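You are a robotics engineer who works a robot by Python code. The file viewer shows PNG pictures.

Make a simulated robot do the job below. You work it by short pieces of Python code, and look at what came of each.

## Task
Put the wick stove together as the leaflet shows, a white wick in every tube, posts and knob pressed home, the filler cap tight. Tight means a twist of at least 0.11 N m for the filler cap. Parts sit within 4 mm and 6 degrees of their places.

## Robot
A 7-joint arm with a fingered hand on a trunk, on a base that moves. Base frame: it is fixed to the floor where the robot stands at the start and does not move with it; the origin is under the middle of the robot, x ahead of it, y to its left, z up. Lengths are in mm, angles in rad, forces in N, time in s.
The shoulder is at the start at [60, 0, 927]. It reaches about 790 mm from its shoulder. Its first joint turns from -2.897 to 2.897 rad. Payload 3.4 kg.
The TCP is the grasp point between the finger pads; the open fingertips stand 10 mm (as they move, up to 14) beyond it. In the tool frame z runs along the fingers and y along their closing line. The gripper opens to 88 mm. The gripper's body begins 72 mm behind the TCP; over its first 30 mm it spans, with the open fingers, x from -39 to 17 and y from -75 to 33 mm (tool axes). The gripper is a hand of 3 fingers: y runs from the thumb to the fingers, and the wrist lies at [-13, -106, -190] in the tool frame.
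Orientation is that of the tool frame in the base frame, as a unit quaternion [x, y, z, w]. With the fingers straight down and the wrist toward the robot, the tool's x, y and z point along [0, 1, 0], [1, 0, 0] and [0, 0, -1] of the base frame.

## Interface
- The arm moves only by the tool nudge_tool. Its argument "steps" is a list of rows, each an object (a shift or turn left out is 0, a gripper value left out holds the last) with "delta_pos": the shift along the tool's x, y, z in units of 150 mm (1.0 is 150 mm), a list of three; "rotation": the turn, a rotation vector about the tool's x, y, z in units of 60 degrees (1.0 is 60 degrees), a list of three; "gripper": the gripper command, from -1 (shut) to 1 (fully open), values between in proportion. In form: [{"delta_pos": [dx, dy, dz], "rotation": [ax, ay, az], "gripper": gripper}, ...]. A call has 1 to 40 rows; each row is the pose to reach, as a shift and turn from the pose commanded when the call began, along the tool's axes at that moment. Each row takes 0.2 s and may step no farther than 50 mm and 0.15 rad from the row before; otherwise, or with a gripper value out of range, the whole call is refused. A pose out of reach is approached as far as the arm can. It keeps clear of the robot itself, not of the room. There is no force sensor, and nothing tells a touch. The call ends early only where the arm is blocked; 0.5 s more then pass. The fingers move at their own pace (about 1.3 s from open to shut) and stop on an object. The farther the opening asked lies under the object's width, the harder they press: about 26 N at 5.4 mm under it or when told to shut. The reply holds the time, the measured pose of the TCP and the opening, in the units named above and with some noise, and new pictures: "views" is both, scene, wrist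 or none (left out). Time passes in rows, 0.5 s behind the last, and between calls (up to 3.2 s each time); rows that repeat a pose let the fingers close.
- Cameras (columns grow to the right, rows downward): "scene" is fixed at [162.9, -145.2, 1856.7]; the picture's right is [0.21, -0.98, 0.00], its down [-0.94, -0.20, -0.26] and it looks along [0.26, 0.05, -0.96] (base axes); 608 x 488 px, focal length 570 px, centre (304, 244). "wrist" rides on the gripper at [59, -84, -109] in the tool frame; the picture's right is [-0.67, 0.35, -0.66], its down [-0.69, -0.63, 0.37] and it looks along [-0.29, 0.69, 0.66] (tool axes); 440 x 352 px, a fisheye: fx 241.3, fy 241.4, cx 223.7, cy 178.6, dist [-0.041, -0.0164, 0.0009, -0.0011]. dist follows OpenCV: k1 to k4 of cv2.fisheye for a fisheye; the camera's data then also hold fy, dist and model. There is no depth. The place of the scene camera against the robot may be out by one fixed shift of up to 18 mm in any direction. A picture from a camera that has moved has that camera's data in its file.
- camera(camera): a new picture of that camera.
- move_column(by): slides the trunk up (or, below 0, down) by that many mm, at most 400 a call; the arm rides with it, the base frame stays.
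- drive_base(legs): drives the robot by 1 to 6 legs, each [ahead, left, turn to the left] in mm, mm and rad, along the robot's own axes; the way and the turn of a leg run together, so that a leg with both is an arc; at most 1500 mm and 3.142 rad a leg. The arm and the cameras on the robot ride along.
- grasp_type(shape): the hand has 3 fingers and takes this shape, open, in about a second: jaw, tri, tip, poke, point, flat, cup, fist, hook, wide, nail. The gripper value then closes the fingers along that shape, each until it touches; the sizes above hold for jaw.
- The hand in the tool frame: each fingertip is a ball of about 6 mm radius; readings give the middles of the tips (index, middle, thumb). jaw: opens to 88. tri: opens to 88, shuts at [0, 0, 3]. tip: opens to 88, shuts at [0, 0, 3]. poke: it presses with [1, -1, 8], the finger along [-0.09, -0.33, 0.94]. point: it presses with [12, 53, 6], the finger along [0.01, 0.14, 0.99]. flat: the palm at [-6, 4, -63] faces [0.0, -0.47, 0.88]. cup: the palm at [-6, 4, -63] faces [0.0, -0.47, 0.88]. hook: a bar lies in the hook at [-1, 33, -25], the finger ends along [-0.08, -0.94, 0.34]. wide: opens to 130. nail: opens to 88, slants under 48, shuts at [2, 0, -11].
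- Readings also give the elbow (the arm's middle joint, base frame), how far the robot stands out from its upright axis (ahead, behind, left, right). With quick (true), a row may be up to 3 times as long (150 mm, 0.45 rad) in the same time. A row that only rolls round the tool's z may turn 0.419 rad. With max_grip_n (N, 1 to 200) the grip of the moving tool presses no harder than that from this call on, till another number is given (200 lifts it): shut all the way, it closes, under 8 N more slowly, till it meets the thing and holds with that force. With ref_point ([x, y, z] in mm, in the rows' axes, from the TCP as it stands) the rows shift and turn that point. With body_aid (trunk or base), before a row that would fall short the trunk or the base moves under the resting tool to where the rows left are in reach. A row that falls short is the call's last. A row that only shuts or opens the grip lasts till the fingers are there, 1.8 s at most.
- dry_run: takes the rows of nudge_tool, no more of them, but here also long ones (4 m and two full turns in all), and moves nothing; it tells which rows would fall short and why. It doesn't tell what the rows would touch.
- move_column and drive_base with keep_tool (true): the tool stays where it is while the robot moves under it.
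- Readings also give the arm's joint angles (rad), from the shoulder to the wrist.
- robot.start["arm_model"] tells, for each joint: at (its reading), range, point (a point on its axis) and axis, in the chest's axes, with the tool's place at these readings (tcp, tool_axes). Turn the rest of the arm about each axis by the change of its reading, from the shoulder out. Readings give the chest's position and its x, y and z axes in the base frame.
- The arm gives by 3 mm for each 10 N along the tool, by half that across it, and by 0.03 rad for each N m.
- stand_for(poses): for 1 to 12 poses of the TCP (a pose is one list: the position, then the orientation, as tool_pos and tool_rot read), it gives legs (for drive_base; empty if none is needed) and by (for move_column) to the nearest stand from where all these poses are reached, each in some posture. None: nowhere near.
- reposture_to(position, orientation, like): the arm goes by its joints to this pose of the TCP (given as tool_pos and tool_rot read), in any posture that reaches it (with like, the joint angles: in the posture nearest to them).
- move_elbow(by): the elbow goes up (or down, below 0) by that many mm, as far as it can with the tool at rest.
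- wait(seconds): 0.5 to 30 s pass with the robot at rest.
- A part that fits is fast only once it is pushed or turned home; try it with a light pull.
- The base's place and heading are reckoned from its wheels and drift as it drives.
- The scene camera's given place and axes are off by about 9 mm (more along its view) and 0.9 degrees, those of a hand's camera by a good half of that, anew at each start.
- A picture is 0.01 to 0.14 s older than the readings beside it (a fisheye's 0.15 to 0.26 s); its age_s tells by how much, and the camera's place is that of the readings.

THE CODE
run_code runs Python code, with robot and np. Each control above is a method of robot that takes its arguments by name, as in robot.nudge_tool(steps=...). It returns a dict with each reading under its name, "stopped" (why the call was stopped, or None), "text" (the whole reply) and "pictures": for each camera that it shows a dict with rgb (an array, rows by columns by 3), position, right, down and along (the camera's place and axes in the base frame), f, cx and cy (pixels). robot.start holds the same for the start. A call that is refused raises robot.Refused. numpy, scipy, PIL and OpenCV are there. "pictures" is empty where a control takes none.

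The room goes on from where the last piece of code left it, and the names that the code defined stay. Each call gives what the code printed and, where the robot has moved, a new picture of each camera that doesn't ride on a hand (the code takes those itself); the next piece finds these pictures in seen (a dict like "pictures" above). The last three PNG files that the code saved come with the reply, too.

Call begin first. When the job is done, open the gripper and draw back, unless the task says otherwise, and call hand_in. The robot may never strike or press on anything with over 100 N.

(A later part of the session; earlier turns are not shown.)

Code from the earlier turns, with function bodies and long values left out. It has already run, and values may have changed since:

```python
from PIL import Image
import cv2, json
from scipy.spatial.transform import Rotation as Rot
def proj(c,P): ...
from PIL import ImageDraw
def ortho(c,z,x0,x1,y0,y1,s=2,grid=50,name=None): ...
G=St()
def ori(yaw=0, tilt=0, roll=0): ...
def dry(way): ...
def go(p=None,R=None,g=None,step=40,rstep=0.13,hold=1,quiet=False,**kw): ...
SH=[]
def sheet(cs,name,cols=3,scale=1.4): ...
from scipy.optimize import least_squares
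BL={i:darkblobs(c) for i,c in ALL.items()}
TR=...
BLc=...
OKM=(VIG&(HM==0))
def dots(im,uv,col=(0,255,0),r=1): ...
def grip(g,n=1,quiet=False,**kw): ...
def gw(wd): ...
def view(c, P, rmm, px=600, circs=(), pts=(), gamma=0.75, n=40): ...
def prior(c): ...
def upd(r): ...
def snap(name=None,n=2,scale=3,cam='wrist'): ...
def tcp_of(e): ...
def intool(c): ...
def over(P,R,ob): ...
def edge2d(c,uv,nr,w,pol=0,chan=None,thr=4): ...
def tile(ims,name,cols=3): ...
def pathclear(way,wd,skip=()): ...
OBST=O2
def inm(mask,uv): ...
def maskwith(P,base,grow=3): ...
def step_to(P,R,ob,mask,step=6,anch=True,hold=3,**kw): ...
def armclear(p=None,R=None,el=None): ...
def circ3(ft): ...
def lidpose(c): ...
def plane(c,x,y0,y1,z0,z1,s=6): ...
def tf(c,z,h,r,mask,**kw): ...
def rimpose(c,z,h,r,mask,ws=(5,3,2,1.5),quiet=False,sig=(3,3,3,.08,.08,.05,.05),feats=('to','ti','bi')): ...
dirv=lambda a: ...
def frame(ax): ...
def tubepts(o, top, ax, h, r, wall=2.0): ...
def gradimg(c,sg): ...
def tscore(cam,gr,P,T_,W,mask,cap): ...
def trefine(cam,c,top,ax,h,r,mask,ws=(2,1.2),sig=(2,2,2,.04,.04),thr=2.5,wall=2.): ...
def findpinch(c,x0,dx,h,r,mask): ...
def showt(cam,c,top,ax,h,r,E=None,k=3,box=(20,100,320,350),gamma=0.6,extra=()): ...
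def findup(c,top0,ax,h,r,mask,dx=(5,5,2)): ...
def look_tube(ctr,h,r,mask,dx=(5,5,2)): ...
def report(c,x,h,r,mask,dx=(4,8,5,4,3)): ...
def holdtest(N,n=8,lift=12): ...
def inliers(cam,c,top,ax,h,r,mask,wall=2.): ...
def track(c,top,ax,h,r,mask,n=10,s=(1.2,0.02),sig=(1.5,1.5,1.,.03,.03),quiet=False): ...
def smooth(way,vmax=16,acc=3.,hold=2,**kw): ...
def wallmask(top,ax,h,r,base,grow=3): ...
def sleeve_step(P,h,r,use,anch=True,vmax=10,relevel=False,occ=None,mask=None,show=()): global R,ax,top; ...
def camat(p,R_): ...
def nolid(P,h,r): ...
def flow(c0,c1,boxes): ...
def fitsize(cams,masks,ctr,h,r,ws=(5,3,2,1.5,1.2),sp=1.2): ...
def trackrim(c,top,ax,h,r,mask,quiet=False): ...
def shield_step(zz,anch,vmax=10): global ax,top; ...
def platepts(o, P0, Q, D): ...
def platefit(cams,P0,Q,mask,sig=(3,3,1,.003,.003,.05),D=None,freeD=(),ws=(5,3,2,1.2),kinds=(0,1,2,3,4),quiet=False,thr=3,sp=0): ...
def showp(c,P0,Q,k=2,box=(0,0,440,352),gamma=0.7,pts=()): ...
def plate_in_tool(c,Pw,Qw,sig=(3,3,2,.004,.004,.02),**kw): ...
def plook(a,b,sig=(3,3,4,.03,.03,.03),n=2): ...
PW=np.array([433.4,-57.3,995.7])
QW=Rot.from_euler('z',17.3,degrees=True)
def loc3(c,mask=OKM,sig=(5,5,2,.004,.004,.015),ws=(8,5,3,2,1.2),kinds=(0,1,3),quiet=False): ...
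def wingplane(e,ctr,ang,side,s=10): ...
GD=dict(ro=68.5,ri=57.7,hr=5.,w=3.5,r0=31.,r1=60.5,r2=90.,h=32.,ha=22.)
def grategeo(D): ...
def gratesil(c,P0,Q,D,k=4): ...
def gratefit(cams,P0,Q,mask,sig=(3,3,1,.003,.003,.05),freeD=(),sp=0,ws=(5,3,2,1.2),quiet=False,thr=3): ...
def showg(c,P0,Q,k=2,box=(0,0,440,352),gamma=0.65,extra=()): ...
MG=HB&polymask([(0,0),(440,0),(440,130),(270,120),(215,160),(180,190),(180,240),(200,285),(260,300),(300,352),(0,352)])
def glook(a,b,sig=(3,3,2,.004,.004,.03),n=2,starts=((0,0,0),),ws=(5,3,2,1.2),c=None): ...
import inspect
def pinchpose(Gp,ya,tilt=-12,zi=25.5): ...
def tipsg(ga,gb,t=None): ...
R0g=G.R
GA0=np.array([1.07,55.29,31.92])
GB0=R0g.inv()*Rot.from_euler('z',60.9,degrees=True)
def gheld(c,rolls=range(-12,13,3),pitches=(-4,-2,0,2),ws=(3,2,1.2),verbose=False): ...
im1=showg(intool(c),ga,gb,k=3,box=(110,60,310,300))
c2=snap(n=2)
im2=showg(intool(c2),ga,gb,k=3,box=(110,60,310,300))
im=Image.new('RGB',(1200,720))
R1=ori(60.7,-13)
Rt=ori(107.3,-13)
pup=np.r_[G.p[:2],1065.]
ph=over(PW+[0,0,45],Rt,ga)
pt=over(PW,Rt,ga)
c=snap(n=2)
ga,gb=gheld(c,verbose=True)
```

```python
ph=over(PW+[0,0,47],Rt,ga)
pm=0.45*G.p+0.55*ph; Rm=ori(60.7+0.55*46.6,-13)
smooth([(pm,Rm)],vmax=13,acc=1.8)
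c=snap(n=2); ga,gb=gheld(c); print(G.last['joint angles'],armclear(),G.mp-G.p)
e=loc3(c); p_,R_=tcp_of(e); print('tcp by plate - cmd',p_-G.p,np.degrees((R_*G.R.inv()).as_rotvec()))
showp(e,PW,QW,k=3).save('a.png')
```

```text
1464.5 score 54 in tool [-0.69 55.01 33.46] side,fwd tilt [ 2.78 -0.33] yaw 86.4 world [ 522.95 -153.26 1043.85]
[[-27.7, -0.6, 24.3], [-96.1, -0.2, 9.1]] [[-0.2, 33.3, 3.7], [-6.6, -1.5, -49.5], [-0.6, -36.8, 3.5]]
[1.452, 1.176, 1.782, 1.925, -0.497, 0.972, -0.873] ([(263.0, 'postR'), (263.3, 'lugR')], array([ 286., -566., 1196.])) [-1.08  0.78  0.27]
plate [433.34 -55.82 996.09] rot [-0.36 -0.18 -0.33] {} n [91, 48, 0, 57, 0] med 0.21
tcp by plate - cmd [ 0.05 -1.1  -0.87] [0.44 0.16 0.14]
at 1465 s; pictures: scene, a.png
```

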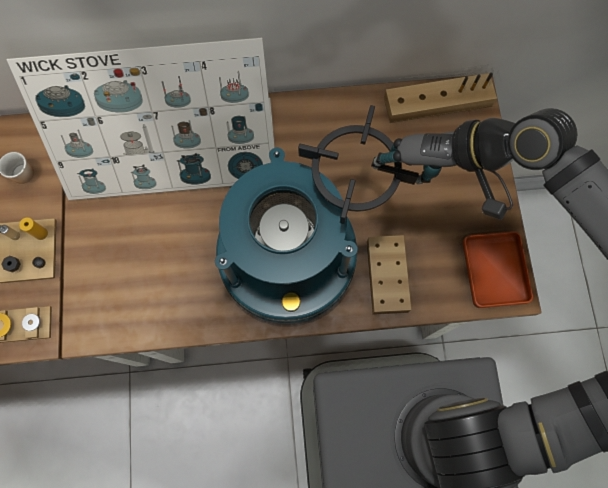

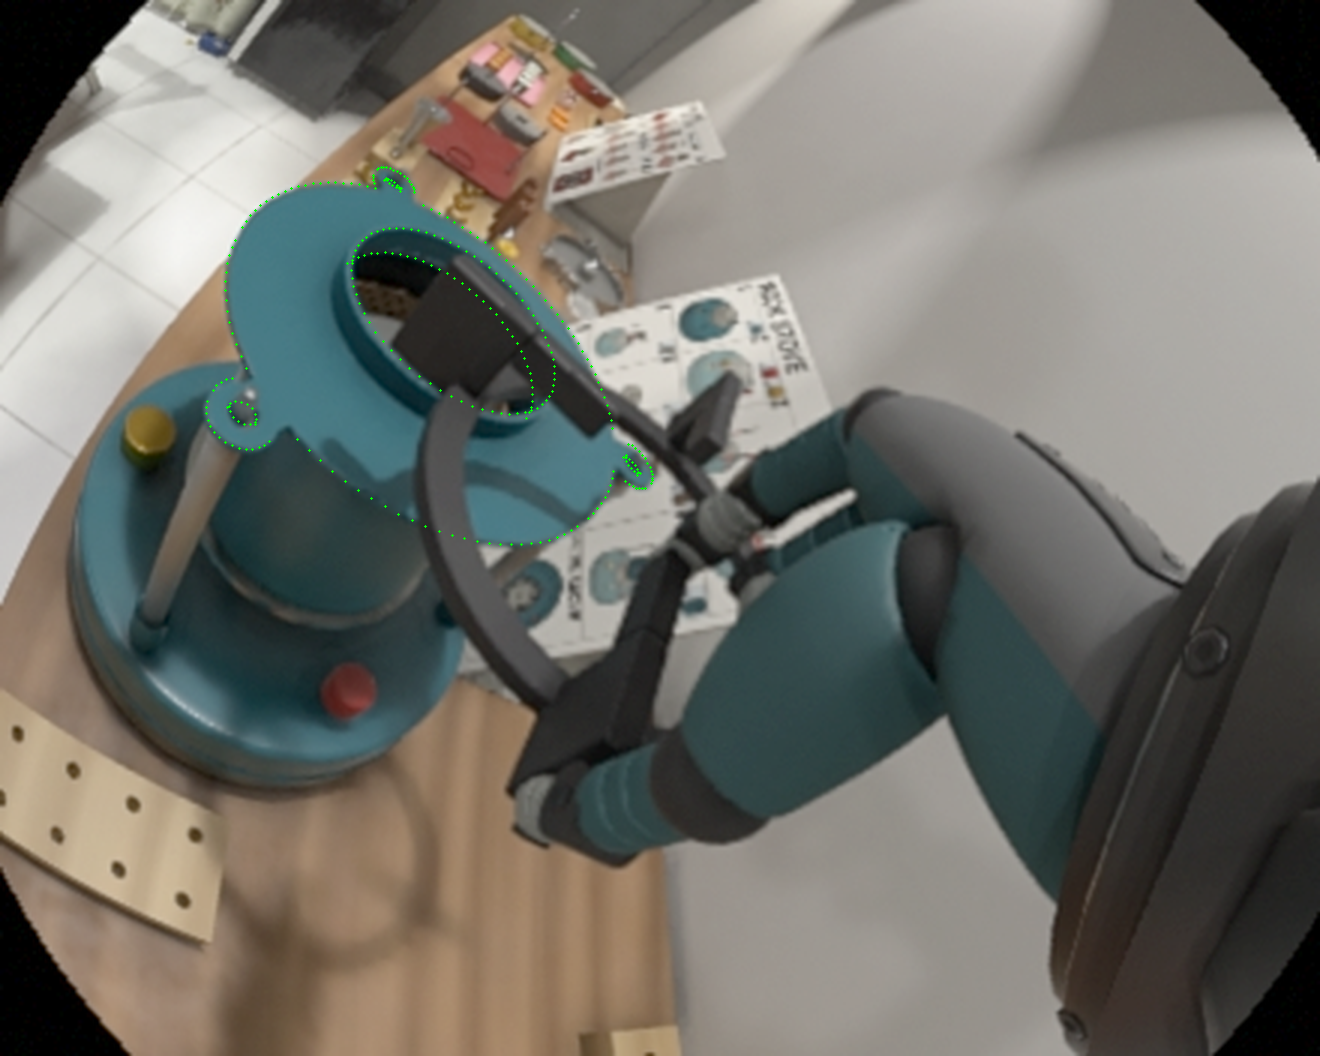

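```python
ph=over(PW+[0,0,38],Rt,ga)
smooth([(ph,Rt)],vmax=12,acc=1.6)
c=snap(n=2); ga,gb=gheld(c,verbose=True); print(G.last['joint angles'],armclear(),G.mp-G.p)
def gmask(c,ga,gb,d=3):
    m=Image.new('L',(440,352),0); dr=ImageDraw.Draw(m); e=intool(c)
    for q in grategeo(GD)[2]: dr.polygon([tuple(x) for x in proj(e,ga+gb.apply(q))],fill=1)
    return cv2.dilate(np.array(m),np.ones((2*d+1,2*d+1),np.uint8))==0
def both(c,ga,gb):
    e=loc3(c,mask=MG&gmask(c,ga,gb),sig=(3,3,2,.004,.004,.01),ws=(5,3,2,1.2)); p_,R_=tcp_of(e)
    print('tcp by plate - cmd',p_-c['cmd'][0],np.degrees((R_*c['cmd'][1].inv()).as_rotvec()))
    W=p_+R_.apply(ga); Q=R_*gb; print('grate - seat',W-PW,'euler',Q.as_euler('zyx',degrees=True))
    im=showp(e,PW,QW,k=3); vis,uv,nr,_=gratesil(intool(c),ga,gb,GD); dots(im,(uv[vis]+0.5)*3-0.5,(255,255,0),1); im.save('a.png')
    return e,W,Q
e,W,Q=both(c,ga,gb)
```

```text
[(60, -3, 2), (59, -6, 2), (59, -6, 0), (41, -6, -2)]
1469.0 score 60 in tool [-1.49 53.44 33.02] side,fwd tilt [1.99 0.28] yaw 107.1 world [ 434.65  -58.62 1033.78]
[[-26.3, 0.4, 23.9], [-94.3, 0.4, 8.8]] [[-0.2, 33.3, 3.7], [-6.6, -1.5, -49.5], [-0.5, -36.3, 2.8]]
[1.14, 1.189, 1.763, 1.934, -0.483, 0.997, -0.939] ([(195.3, 'plate'), (196.8, 'postR')], array([ 347., -520., 1198.])) [-0.15  0.73  1.31]
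plate [434.81 -56.34 997.25] rot [-0.21  0.04 -0.3 ] {} n [55, 20, 0, 13, 0] med 0.27
tcp by plate - cmd [-1.64 -0.86 -0.45] [ 0.2  -0.37  0.26]
grate - seat [-0.52 -2.18 37.73] euler [107.39  -2.35   0.53]
at 1469 s; pictures: scene, a.png
```

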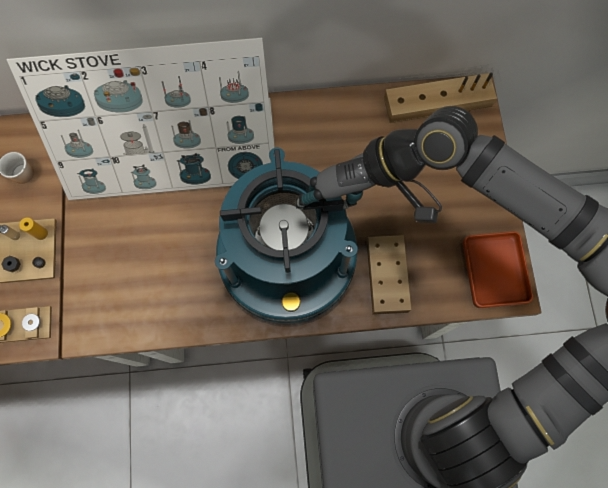

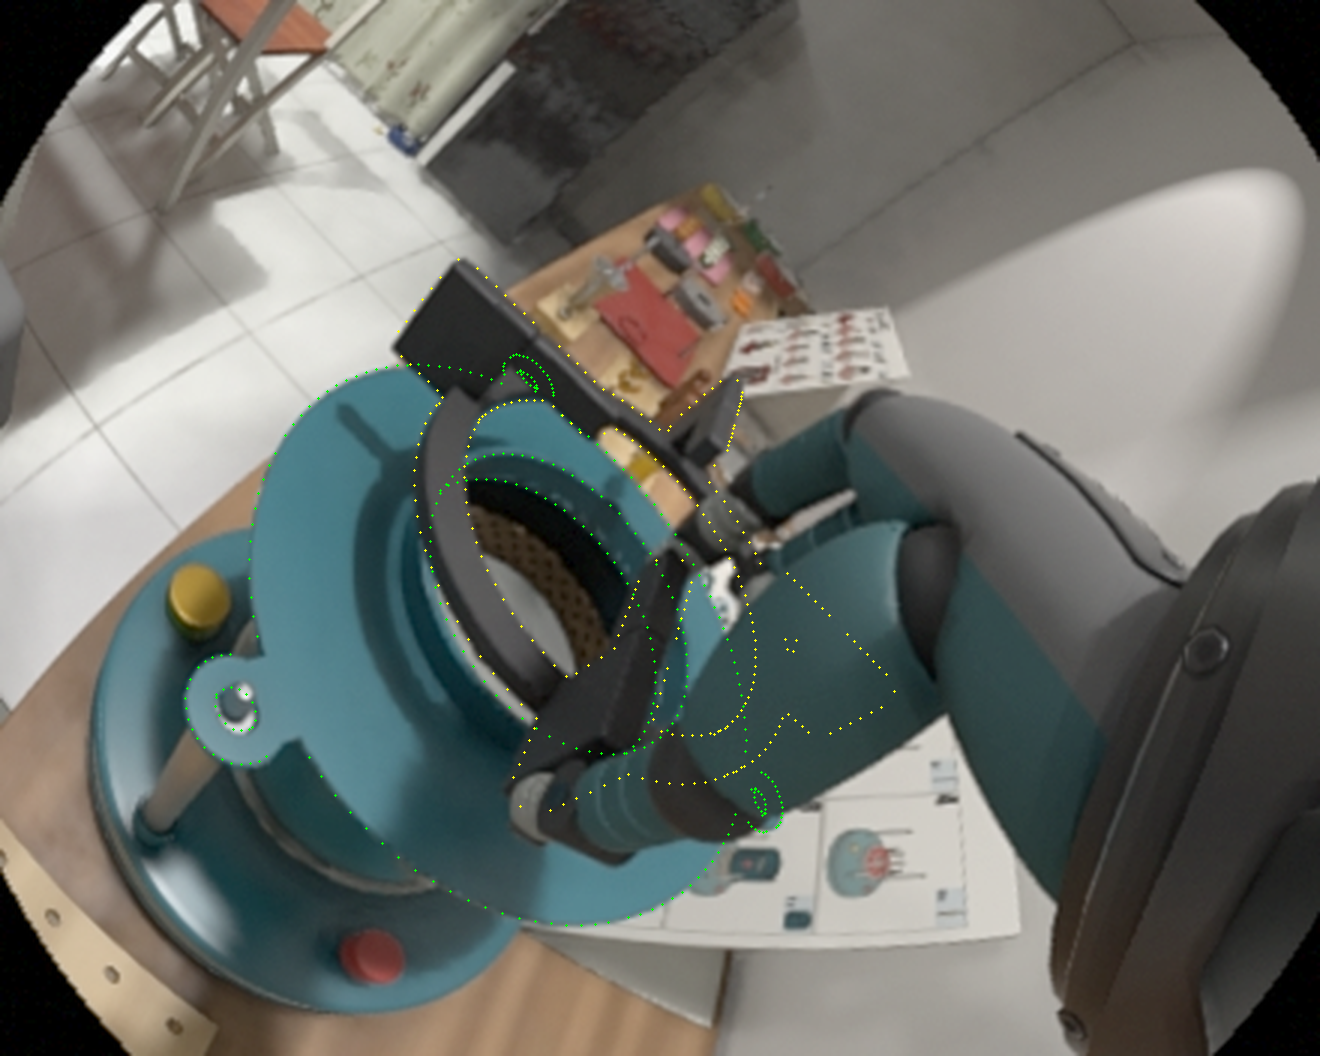

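```python
GA1=np.array([0.45,54.25,33.6]); GB1=R1.inv()*Rot.from_euler('z',60.7,degrees=True)*Rot.from_rotvec(np.radians([0,0,0]))
cref=[s for s in SH if abs(s['rd']['t']-1459.8)<0.05][-1]; GA1,GB1=gheld(cref)
def gheld2(c,ws=(3,2,1.2)):
    e=intool(c); PPc=np.array([0,0,3.]); P=grategeo(GD)[0]; sig=np.array([.3,.3,.4,.012,.05,.008]); best=None
    def f(z): Q=Rot.from_rotvec(z[3:]); return PPc+z[:3]+Q.apply(GA1-PPc),Q*GB1
    for r0 in (-3,-1.5,0,1.5):
        z=np.zeros(6); z[4]=np.radians(r0)
        for w_ in ws:
            vis,uv,nr,_=gratesil(e,*f(z),GD); ok,ed=edge2d(e,uv,nr,w_,pol=1,thr=3); ok&=vis&inm(MG,uv)
            rr=lambda z:((proj(e,f(z)[0]+f(z)[1].apply(P[ok]))-ed[ok])*nr[ok]).sum(1)
            z=least_squares(lambda z:np.r_[np.sign(rr(z))*np.sqrt(np.log1p((rr(z)/0.4)**2))*0.8,z/sig],z,x_scale=sig).x
        sc=np.exp(-(rr(z)/0.5)**2).sum()
        if best is None or sc>best[0]: best=(sc,z)
    sc,z=best; a,b=f(z); print('score',round(sc),'shift',z[:3],'rot',np.degrees(z[3:]),'in tool',a,c['rd']['fingertips']); return a,b
ga,gb=gheld2(c); e,W,Q=both(c,ga,gb)
d=PW+[0,0,19]-W; print(d)
smooth([(G.p+d,G.R)],vmax=5,acc=1.2,hold=3)
c=snap(n=2); ga,gb=gheld2(c); e,W,Q=both(c,ga,gb); print(G.mp-G.p)
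```

```text
1459.8 score 79 in tool [ 0.38 54.31 33.7 ] side,fwd tilt [1.02 0.08] yaw 60.7 world [ 629.02 -282.61 1044.38]
[[-27.3, -1.0, 24.5], [-95.0, -1.1, 9.7]] [[-0.2, 33.3, 3.7], [-6.6, -1.5, -49.5], [-0.5, -36.0, 2.7]]
score 59 shift [-0.53 -0.05 -0.09] rot [ 0.09 -1.34  0.42] in tool [-1.27 54.21 33.7 ] [[-0.2, 33.3, 3.7], [-6.6, -1.5, -49.5], [-0.5, -36.3, 2.8]]
plate [434.79 -56.34 997.2 ] rot [-0.19  0.04 -0.31] {} n [55, 19, 0, 15, 0] med 0.25
tcp by plate - cmd [-1.61 -0.83 -0.37] [ 0.18 -0.37  0.27]
grate - seat [-0.98 -1.37 37.29] euler [106.84  -2.55   0.66]
[  0.98   1.37 -18.29]
score 46 shift [-0.24  0.15 -0.08] rot [ 0.19 -1.09  0.46] in tool [-0.89 54.36 33.8 ] [[-0.2, 33.3, 3.7], [-6.6, -1.5, -49.5], [-0.5, -36.3, 2.8]]
plate [434.6  -56.27 996.84] rot [-0.3  -0.06 -0.4 ] {} n [43, 19, 0, 14, 0] med 0.31
tcp by plate - cmd [-1.53 -0.43 -1.01] [ 0.23 -0.23  0.32]
grate - seat [-0.44  0.44 18.39] euler [106.9   -2.2    0.55]
[-0.85  1.17  0.2 ]
at 1472 s; pictures: scene, a.png
```

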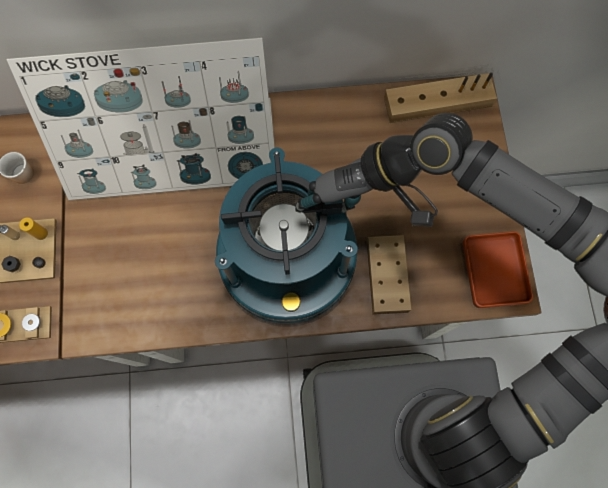

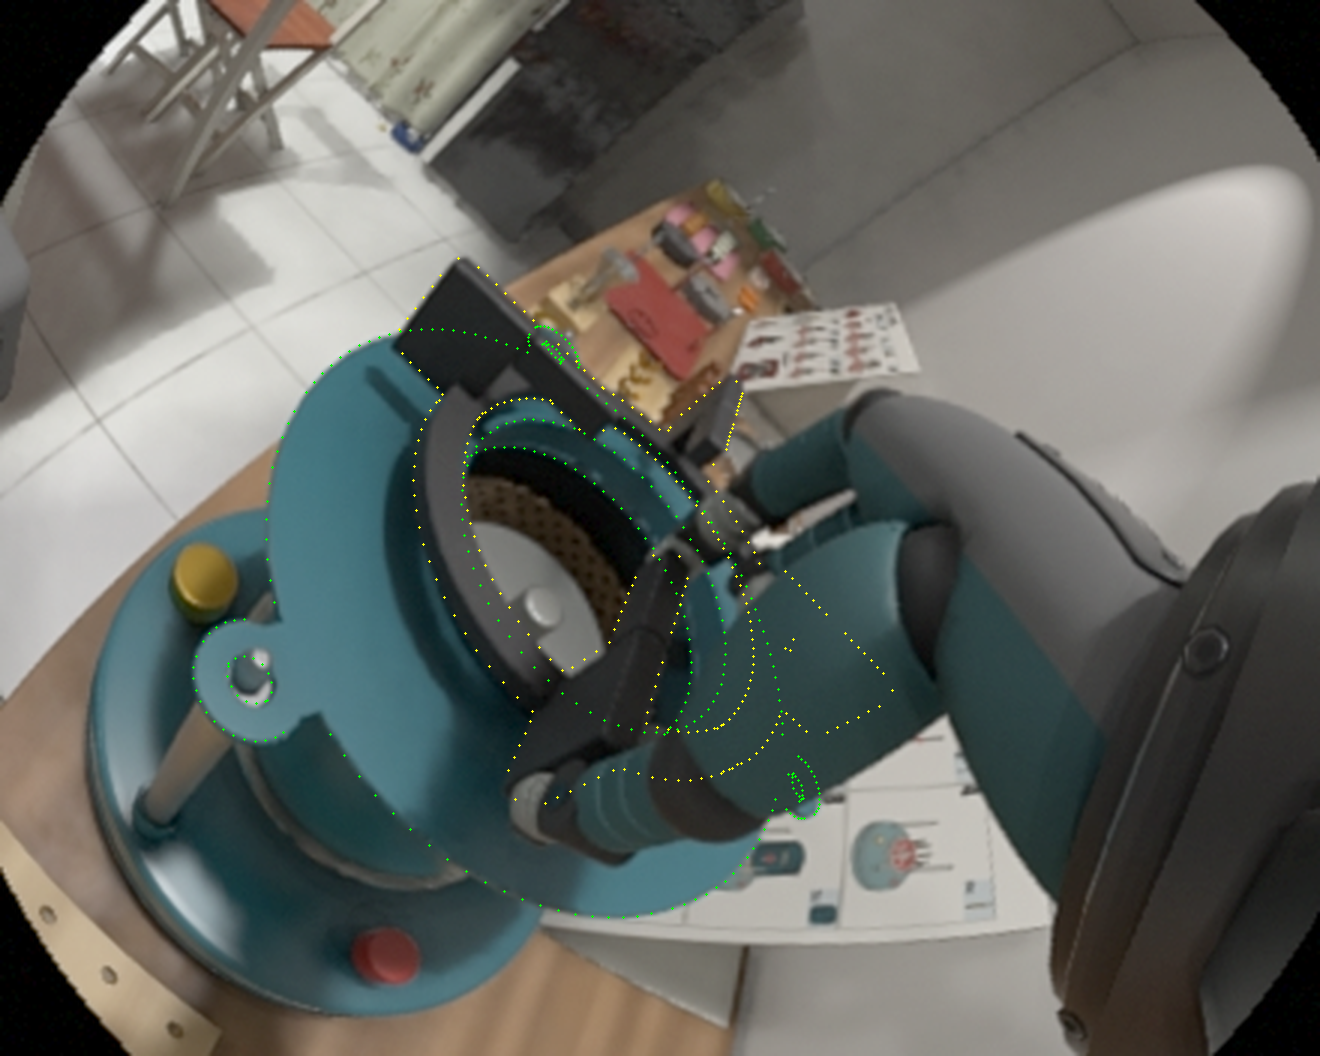

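```python
d=PW+[0,0,7]-W; d[:2]*=0.7
smooth([(G.p+d,G.R)],vmax=2.5,acc=0.8,hold=3)
c=snap(n=2); ga,gb=gheld2(c); e,W,Q=both(c,ga,gb); print(G.mp-G.p)
```

```text
score 41 shift [-0.4   0.19 -0.05] rot [-0.14 -1.46  0.22] in tool [-1.02 54.57 33.52] [[-0.2, 33.3, 3.7], [-6.6, -1.5, -49.5], [-0.5, -36.3, 2.8]]
plate [434.52 -56.24 997.2 ] rot [-0.22  0.02 -0.5 ] {} n [40, 29, 0, 14, 0] med 0.23
tcp by plate - cmd [-1.38 -0.36 -1.04] [ 0.13 -0.37  0.29]
grate - seat [0.18 0.36 7.15] euler [107.03  -2.64   0.89]
[-0.76  1.58  0.79]
at 1474 s; pictures: scene, a.png
```

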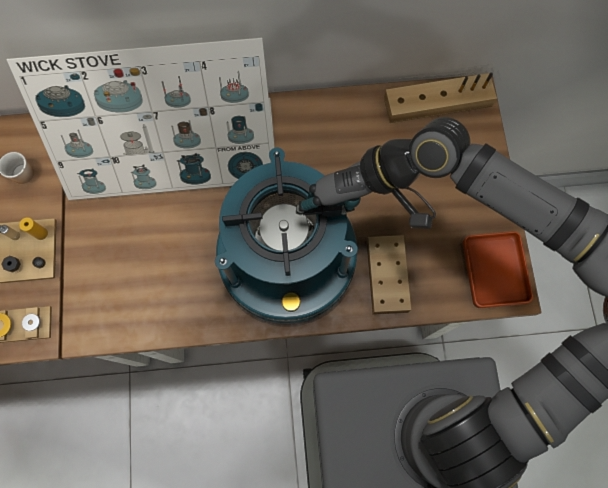

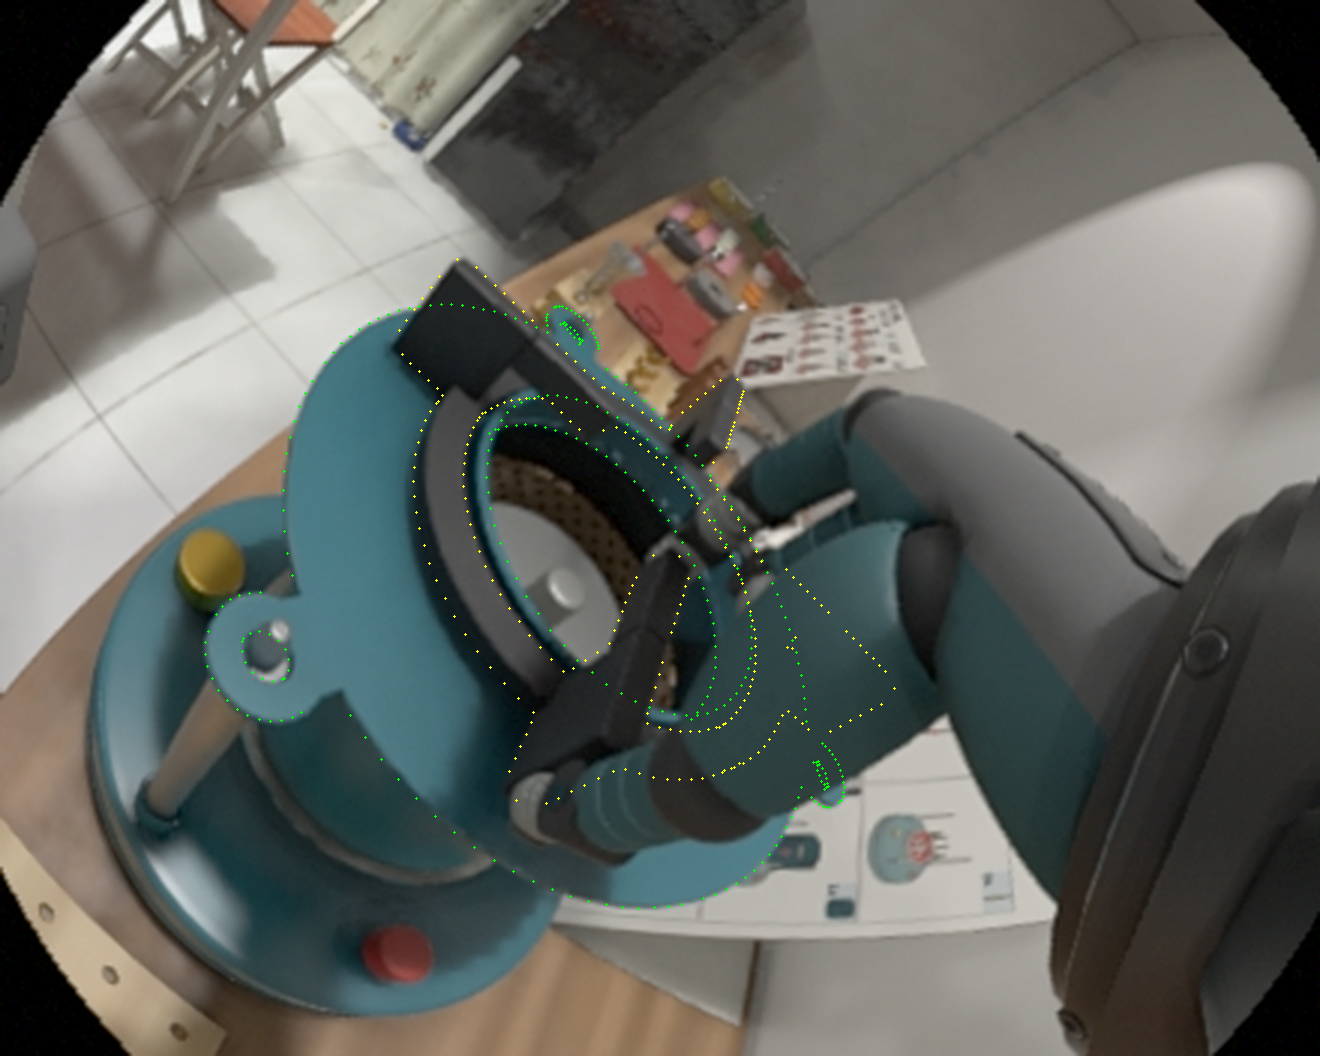

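```python
d=PW+[0,0,-0.3]-W; d[:2]*=0.7
smooth([(G.p+d,G.R)],vmax=2.0,acc=0.6,hold=3)
c=snap(n=2); ga,gb=gheld2(c); e,W,Q=both(c,ga,gb); print(G.mp-G.p)
```

```text
score 44 shift [-0.34  0.17 -0.13] rot [0.58 2.24 0.24] in tool [ 1.02 54.17 34.08] [[-0.2, 33.3, 3.7], [-6.6, -1.5, -49.5], [-0.7, -35.1, 3.2]]
plate [434.25 -57.28 997.07] rot [-0.19  0.01 -0.39] {} n [37, 32, 0, 12, 0] med 0.21
tcp by plate - cmd [-1.28 -0.   -0.07] [ 0.15 -0.28  0.35]
grate - seat [-1.79 -0.42  0.07] euler [107.9    0.68  -0.85]
[-0.11 -0.26  0.74]
at 1477 s; pictures: scene, a.png
```

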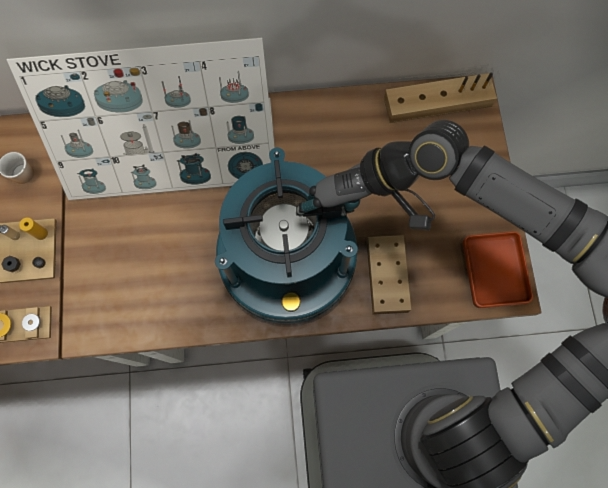

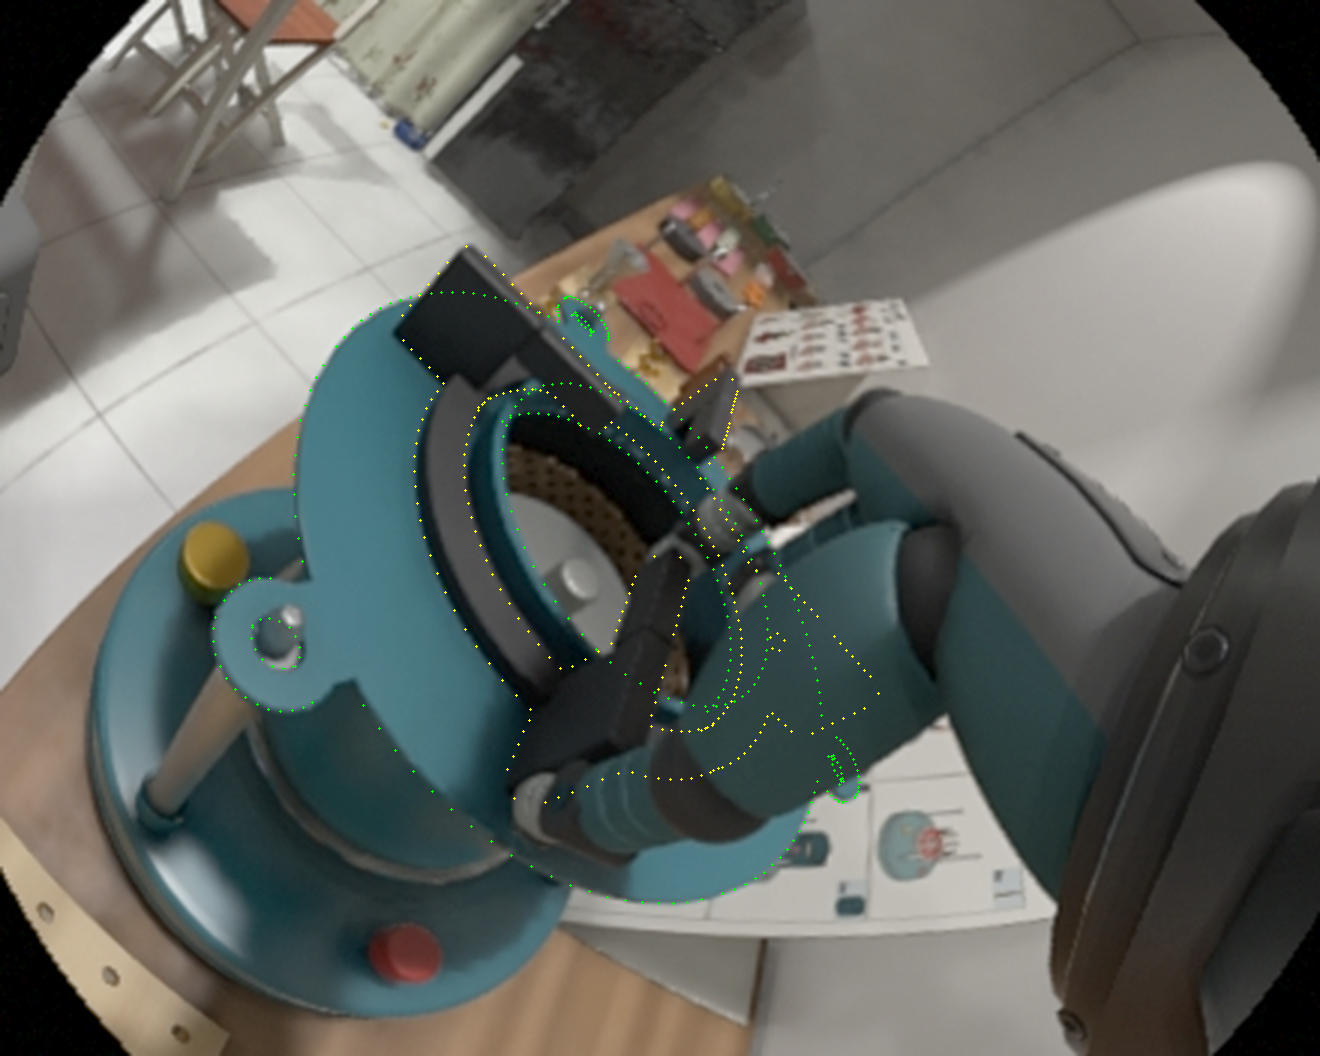

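```python
go(G.p+[1.1,0.3,0],step=0.5,hold=2,quiet=True)
grip(gw(67),3,max_grip_n=13)
grip(gw(75),3,max_grip_n=200)
c=snap(n=2); ga,gb=gheld2(c); e,W,Q=both(c,ga,gb); print(G.mp-G.p, tipsg(ga,gb))
t=np.array(G.last['fingertips']); tg=tipsg(ga,gb)
if tg[0,0]>-22.5 and tg[2,0]<-98.5:
    go(G.p+[0,0,14],step=5,hold=0,quiet=True); go(G.p+[0,0,50],step=12,hold=2)
    c=snap(n=3); e=loc3(c,mask=MG); a,b,_,sc=gratefit([e],PW,Rot.from_euler('z',107.3,degrees=True),MG,sig=(2,2,2,.02,.02,.03),ws=(3,2,1.2))
    print(a-PW,b.as_euler('zyx',degrees=True)); showg(e,a,b,k=3).save('a.png')
```

```text
w 65.4 tips [[0.2, 36.7, 4.2], [-6.6, -1.5, -49.5], [0.8, -37.7, 3.0]] err [-1.01 -0.06  0.34]
w 78.4 tips [[0.0, 44.7, 3.7], [-6.4, -2.9, -39.9], [-0.8, -43.8, 3.3]] err [-1.01 -0.06  0.44]
score 48 shift [-0.25  0.09 -0.14] rot [0.29 2.26 0.29] in tool [ 1.06 54.25 33.8 ] [[0.0, 44.7, 3.7], [-6.4, -2.9, -39.9], [-0.8, -43.8, 3.3]]
plate [435.01 -57.28 997.01] rot [-0.13 -0.04 -0.45] {} n [36, 34, 0, 11, 0] med 0.16
tcp by plate - cmd [-2.18  0.09 -0.41] [ 0.16 -0.33  0.35]
grate - seat [-1.63 -0.01  0.01] euler [107.85   0.74  -0.57]
[-1.01 -0.06  0.44] [[ -16.3   -0.4   27.1]
 [ -72.7   -5.9   58.6]
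 [-102.5   -1.4    7. ]]
t=1482.4 pos=[450.8, -114.4, 1081.3] err=[-1.43  1.34  1.64] rerr=[ 0.06 -0.38  0.02] w=78.4 q=[1.122, 1.155, 1.813, 1.871, -0.452, 1.052, -0.911] stop=None
plate [434.43 -56.99 999.63] rot [-0.26 -0.07 -0.41] {} n [70, 39, 0, 38, 0] med 0.27
grate [431.8  -56.91 996.06] rot [0.32 0.31 0.95] {} n 115 score 91 med 0.15
[-1.6   0.39  0.36] [108.25   0.31   0.32]
at 1482 s; pictures: scene, a.png
```

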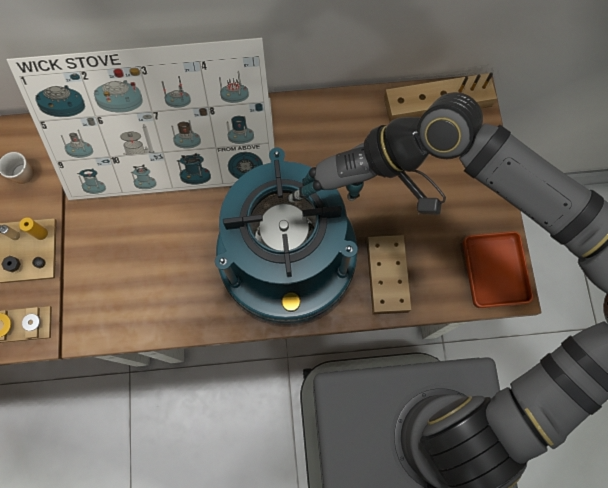

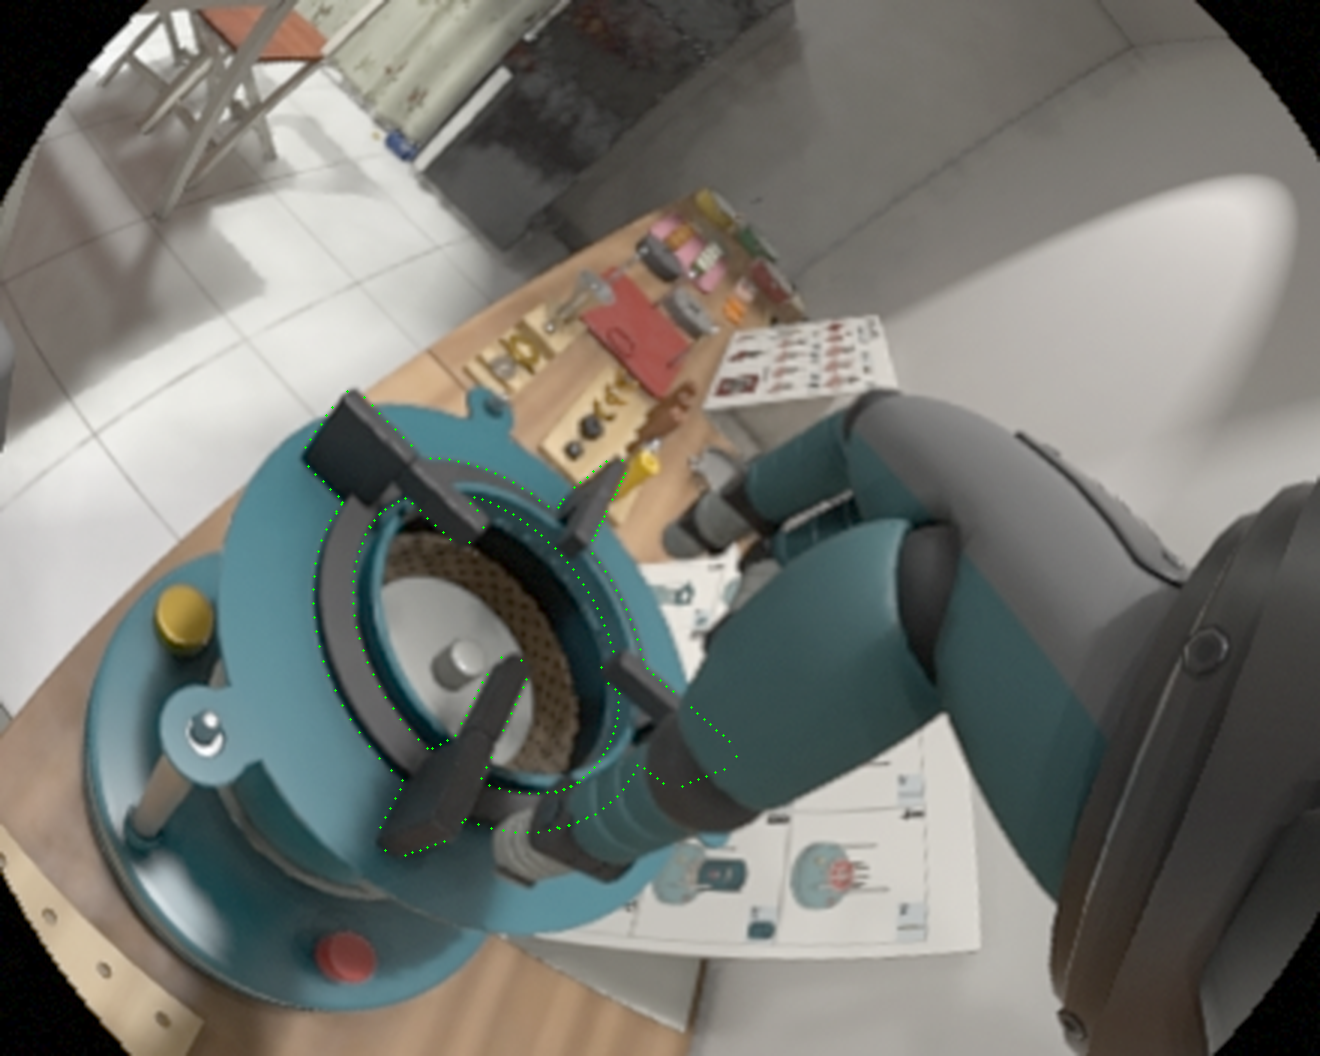

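```python
OBST['grate']=(433.4,-57.3,995,1028,92)
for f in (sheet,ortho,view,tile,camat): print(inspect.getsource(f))
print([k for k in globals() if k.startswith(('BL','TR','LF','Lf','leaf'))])
import os; print(os.listdir('.'))
```

```text
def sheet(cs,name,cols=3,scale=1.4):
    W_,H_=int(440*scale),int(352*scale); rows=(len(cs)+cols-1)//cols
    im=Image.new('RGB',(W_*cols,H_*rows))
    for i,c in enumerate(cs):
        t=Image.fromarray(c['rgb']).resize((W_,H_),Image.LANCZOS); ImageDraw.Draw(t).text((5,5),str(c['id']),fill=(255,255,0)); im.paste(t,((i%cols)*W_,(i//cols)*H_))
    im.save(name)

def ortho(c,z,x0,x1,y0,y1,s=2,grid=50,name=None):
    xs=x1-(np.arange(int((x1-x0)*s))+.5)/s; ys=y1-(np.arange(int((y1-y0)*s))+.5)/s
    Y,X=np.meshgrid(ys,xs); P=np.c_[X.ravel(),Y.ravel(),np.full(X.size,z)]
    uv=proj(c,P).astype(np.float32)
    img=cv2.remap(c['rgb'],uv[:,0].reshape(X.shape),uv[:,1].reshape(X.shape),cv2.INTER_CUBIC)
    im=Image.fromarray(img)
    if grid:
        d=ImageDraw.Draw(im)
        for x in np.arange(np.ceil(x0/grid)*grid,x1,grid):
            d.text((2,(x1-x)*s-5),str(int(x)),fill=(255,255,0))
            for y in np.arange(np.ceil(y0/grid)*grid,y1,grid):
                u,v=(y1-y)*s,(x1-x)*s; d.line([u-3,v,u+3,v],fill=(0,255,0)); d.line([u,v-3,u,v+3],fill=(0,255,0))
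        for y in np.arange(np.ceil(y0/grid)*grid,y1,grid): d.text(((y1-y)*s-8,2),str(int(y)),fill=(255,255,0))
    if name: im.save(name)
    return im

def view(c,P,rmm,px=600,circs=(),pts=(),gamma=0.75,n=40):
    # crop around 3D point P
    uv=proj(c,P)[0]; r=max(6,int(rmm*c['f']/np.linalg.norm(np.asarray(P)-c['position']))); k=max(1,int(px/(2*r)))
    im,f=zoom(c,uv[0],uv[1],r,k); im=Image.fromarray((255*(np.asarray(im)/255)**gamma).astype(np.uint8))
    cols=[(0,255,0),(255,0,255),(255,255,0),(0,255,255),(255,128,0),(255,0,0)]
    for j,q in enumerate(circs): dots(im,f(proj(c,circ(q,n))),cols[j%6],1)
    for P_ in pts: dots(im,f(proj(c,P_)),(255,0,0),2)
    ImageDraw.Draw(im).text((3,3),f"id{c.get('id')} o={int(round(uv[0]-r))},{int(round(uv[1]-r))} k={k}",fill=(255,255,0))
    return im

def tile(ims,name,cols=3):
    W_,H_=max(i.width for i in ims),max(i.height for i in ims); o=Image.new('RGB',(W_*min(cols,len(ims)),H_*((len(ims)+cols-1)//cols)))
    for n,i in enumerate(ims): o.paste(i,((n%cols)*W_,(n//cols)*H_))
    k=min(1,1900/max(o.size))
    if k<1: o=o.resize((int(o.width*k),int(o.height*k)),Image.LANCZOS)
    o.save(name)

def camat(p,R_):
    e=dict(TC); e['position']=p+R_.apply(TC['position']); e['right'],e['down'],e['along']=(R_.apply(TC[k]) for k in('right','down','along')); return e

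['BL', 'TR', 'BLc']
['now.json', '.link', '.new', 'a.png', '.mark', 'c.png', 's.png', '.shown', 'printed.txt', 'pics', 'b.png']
at 1482 s; pictures: none, as the robot has not moved
```

```python
print(BL,BLc,TR)
B0=np.array(BLc,float); T0=np.array(TR,float); lw=-dirv(107); dd=T0-B0; Wd=dd@lw; up=dd-Wd*lw; Hd=np.linalg.norm(up); up/=Hd; nl=np.cross(lw,up); print(Wd,Hd,up,nl)
def rect(e,s0,s1,t0,t1,k=5):
    s=s0+(np.arange(int((s1-s0)*k))+.5)/k; t=t1-(np.arange(int((t1-t0)*k))+.5)/k; S,T_=np.meshgrid(s,t)
    P=B0+S.ravel()[:,None]*lw+T_.ravel()[:,None]*up; uv=proj(e,P).astype(np.float32)
    return Image.fromarray(cv2.remap(e['rgb'],uv[:,0].reshape(S.shape),uv[:,1].reshape(S.shape),cv2.INTER_CUBIC))
Pc=B0+lw*Wd*0.87+up*Hd*0.14; L=[]
for s in SH:
    if s['rgb'].shape[0]!=352: continue
    try: e=prior(s)
    except Exception: continue
    v=Pc-e['position']; dist=np.linalg.norm(v); uv=proj(e,Pc)[0]
    if v@e['along']>0.4*dist and 30<uv[0]<410 and 30<uv[1]<320 and OKM[int(uv[1]),int(uv[0])]: L.append((dist/np.sqrt(abs(v@nl)/dist),s['id']))
L.sort(); print(L[:12])
tile([rect(prior(SH[i]),Wd*0.72,Wd*1.03,-10,Hd*0.34,k=3.5) for _,i in L[:24:2]],'a.png',cols=4)
```

```text
[436.52,  43.69,  62.  ],
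       [  1.54,  61.42,  31.  ],
       [230.59,  63.43,  65.  ],
       [ 78.43,  93.66,  46.  ],
       [ 44.07, 117.32,  72.  ],
       [182.66, 134.02,  62.  ],
       [127.04, 140.89,  48.  ],
       [157.98, 143.74,  36.  ],
       [ 36.42, 164.52, 113.  ],
       [104.93, 163.76,  69.  ],
       [181.98, 166.55,  35.  ],
       [215.85, 165.25,  34.  ],
       [ 36.45, 177.86, 114.  ],
       [389.39, 186.07,   8.  ],
       [189.76, 198.68,  44.  ],
       [109.51, 202.69,  85.  ],
       [206.76, 211.45,  30.  ],
       [174.65, 225.58,  53.  ],
       [140.79, 229.52,  69.  ],
       [127.29, 253.37,  10.  ],
       [  1.92, 284.13,  37.  ],
       [ 32.77, 281.24,  48.  ],
       [201.03, 325.36,  61.  ],
       [218.77, 334.59,  50.  ],
       [353.77, 337.45,   8.  ],
       [ 37.71, 348.29,  38.  ]]), 6: array([[ 44.4 ,   2.27,  28.  ],
       [403.28,   2.37,  35.  ],
       [ 65.89,  32.77,  97.  ],
       [ 76.9 ,  33.52,  44.  ],
       [132.87,  45.69,  84.  ],
       [436.74,  44.41,  54.  ],
       [  2.54,  57.56,  75.  ],
       [ 75.82,  95.72,  15.  ],
       [ 83.78,  96.89,  11.  ],
       [ 89.92,  97.82,  21.  ],
       [104.63,  98.78,   8.  ],
       [218.77, 102.44,   8.  ],
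       [231.11, 104.52,  14.  ],
       [242.35, 107.28,  10.  ],
       [206.9 , 115.24,  14.  ],
       [243.41, 143.06,  33.  ],
       [ 22.47, 150.83,   8.  ],
       [136.95, 154.26,  70.  ],
       [129.97, 162.5 , 114.  ],
       [274.09, 175.4 ,  17.  ],
       [240.3 , 192.8 ,   8.  ],
       [170.56, 200.  ,  34.  ],
       [196.37, 200.48,  39.  ],
       [142.26, 201.1 ,  44.  ],
       [  1.37, 211.36,  10.  ],
       [193.54, 219.36,  32.  ],
       [124.38, 226.83,  55.  ],
       [200.84, 248.97,  31.  ],
       [309.41, 256.36,  47.  ],
       [131.92, 263.07,  50.  ],
       [263.51, 274.32, 127.  ],
       [159.9 , 282.53,  39.  ],
       [225.4 , 296.25,  95.  ],
       [  2.64, 299.57,  75.  ],
       [167.67, 300.03,  69.  ],
       [ 38.99, 348.75,  23.  ]]), 7: array([[ 44.42,   2.23,  28.  ],
       [210.64,   1.16,   8.  ],
       [403.92,   2.64,  43.  ],
       [ 80.29,   8.35,  63.  ],
       [104.18,   8.86,  25.  ],
       [ 72.14,  17.3 ,  11.  ],
       [177.05,  21.51, 140.  ],
       [205.69,  22.95,  60.  ],
       [109.78,  29.74,  61.  ],
       [213.17,  28.41,  32.  ],
       [436.52,  43.69,  62.  ],
       [  2.71,  58.35,  75.  ],
       [249.88,  61.59,  59.  ],
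       [183.69,  65.84,  11.  ],
       [151.25,  71.56,  11.  ],
       [200.44,  80.69,  10.  ],
       [107.55,  98.93,  27.  ],
       [205.91, 136.9 ,  53.  ],
       [198.74, 141.6 , 100.  ],
       [182.77, 158.76,  31.  ],
       [156.74, 161.76,  39.  ],
       [252.14, 175.11,  88.  ],
       [203.72, 175.41,  28.  ],
       [140.78, 185.29,  49.  ],
       [209.69, 202.22,  32.  ],
       [225.68, 203.39,  34.  ],
       [147.08, 216.21,  41.  ],
       [197.34, 225.53,  37.  ],
       [171.33, 232.42,  36.  ],
       [  1.07, 282.22,  13.  ],
       [241.88, 282.38,  26.  ],
       [238.06, 314.3 ,  55.  ],
       [227.35, 317.66,  14.  ],
       [ 38.33, 348.54,  29.  ],
       [336.01, 349.97,   9.  ]]), 8: array([[ 43.64,   2.59,  36.  ],
       [403.93,   2.64,  43.  ],
       [139.01,  24.99,  10.  ],
       [115.73,  24.94,  18.  ],
       [138.09,  36.27,  33.  ],
       [147.24,  41.46,  31.  ],
       [436.52,  43.69,  62.  ],
       [154.92,  43.14,   8.  ],
       [136.95,  48.24,   8.  ],
       [ 90.72,  56.7 ,  17.  ],
       [ 23.29,  59.19,  13.  ],
       [ 73.36,  62.08,  24.  ],
       [ 12.49,  69.65,  44.  ],
       [193.7 ,  68.39,  19.  ],
       [154.7 ,  79.37,  16.  ],
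       [ 97.68,  82.02,  14.  ],
       [  1.3 ,  86.34,  12.  ],
       [  5.96,  96.95, 130.  ],
       [ 54.27,  93.36,  47.  ],
       [ 68.55,  91.51,  11.  ],
       [ 73.38,  94.58,  21.  ],
       [132.76, 103.9 , 120.  ],
       [157.35, 101.82,  50.  ],
       [164.26, 106.07,  27.  ],
       [ 77.62, 115.75,  39.  ],
       [ 70.11, 123.53,  12.  ],
       [201.19, 132.94,  57.  ],
       [141.55, 147.07,   9.  ],
       [148.31, 152.34,  12.  ],
       [167.97, 166.77,   9.  ],
       [ 73.74, 178.28,  33.  ],
       [ 46.62, 199.53,  45.  ],
       [  2.53, 217.89,  52.  ],
       [104.24, 217.86,  35.  ],
       [131.96, 218.12,  34.  ],
       [155.22, 235.82,  33.  ],
       [ 35.96, 237.98,  68.  ],
       [ 86.  , 237.19,  42.  ],
       [ 39.55, 248.21,  70.  ],
       [310.93, 251.14,  15.  ],
       [163.44, 262.78,  47.  ],
       [ 90.15, 267.75,  57.  ],
       [148.53, 285.94,  51.  ],
       [117.31, 289.14,  61.  ],
       [192.76, 286.82,  19.  ],
       [158.77, 290.55,  14.  ],
       [  2.46, 298.95,  63.  ],
       [162.66, 297.54,  18.  ],
       [ 75.41, 323.68, 165.  ],
       [215.48, 337.57,  27.  ],
       [ 38.4 , 348.53,  31.  ],
       [234.91, 346.67,  34.  ]]), 9: array([[ 44.33,   2.25,  28.  ],
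       [ 57.13,   2.2 ,  12.  ],
       [403.92,   2.64,  43.  ],
       [196.6 ,  10.29, 130.  ],
       [220.23,  21.71,  49.  ],
       [224.13,  28.79,  25.  ],
       [256.46,  38.59,   8.  ],
       [436.52,  43.69,  62.  ],
       [103.56,  48.24,  39.  ],
       [218.28,  55.56, 195.  ],
       [182.65,  50.25,  11.  ],
       [  2.55,  58.67,  62.  ],
       [189.26,  64.82,   8.  ],
       [241.47,  68.82,  48.  ],
       [191.25,  69.26,  14.  ],
       [ 66.5 , 106.19, 108.  ],
       [ 58.  , 114.83, 130.  ],
       [149.68, 110.82,  28.  ],
       [181.91, 116.76, 106.  ],
       [170.96, 120.26,  21.  ],
       [129.86, 124.74,  38.  ],
       [183.96, 144.68,  12.  ],
       [126.46, 158.07,  44.  ],
       [182.74, 171.94,  22.  ],
       [144.62, 185.74,  52.  ],
       [188.13, 186.78,  12.  ],
       [167.92, 190.14,  27.  ],
       [ 48.72, 211.65,  15.  ],
       [146.55, 243.78, 135.  ],
       [157.45, 245.65,  65.  ],
       [234.11, 287.47, 196.  ],
       [  2.65, 300.15,  82.  ],
       [129.78, 295.93,   8.  ],
       [167.46, 299.78,  60.  ],
       [355.75, 299.54,  65.  ],
       [144.04, 301.12,  43.  ],
       [170.87, 324.73,  45.  ],
       [ 37.72, 348.24,  39.  ]]), 10: array([[ 43.64,   2.58,  36.  ],
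       [ 58.91,   3.37,  54.  ],
       [ 84.57,   2.2 ,  26.  ],
       [403.92,   2.64,  43.  ],
       [160.08,  12.5 , 130.  ],
       [ 49.22,  12.7 ,  14.  ],
       [188.15,  13.67,  53.  ],
       [195.34,  18.63,  28.  ],
       [ 78.56,  31.95,  16.  ],
       [201.93,  45.64, 196.  ],
       [436.52,  43.69,  62.  ],
       [229.59,  48.73,  53.  ],
       [165.6 ,  55.59,  11.  ],
       [131.61,  62.83,  14.  ],
       [173.01,  61.68,  15.  ],
       [183.18,  70.37,   8.  ],
       [192.81,  76.82,   8.  ],
       [ 88.75,  89.87,  44.  ],
       [ 59.38, 118.88,  73.  ],
       [195.85, 119.67, 105.  ],
       [191.63, 131.92,  20.  ],
       [168.83, 133.72,  28.  ],
       [158.13, 157.24,  41.  ],
       [241.98, 157.85,  31.  ],
       [ 88.24, 169.25, 119.  ],
       [170.27, 190.05,  49.  ],
       [218.5 , 198.  ,  24.  ],
       [197.41, 206.71,  35.  ],
       [171.95, 235.63, 170.  ],
       [305.2 , 252.09,  92.  ],
       [304.18, 278.66,  19.  ],
       [ 13.33, 288.78,  49.  ],
       [ 36.15, 287.45,   9.  ],
       [  2.42, 298.77,  67.  ],
       [209.54, 302.01,  83.  ],
       [300.56, 321.29,  23.  ],
       [ 66.17, 348.12,  26.  ]])} [455.11 377.13 778.21] [ 727.51   44.09 1027.98]
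398.1293361833943 298.3160368740503 [0.52 0.16 0.84] [-0.8  -0.24  0.55]
[(np.float64(301.4297013737816), 334), (np.float64(301.5143635723137), 335), (np.float64(306.29176491416257), 418), (np.float64(306.29251237664994), 417), (np.float64(310.2330708174762), 22), (np.float64(316.5479465213985), 406), (np.float64(316.9900155903651), 405), (np.float64(324.30018199447477), 58), (np.float64(324.5415014551231), 57), (np.float64(324.70033167968234), 59), (np.float64(325.06958638321873), 61), (np.float64(325.08996462669455), 55)]
at 1482 s; pictures: a.png
```

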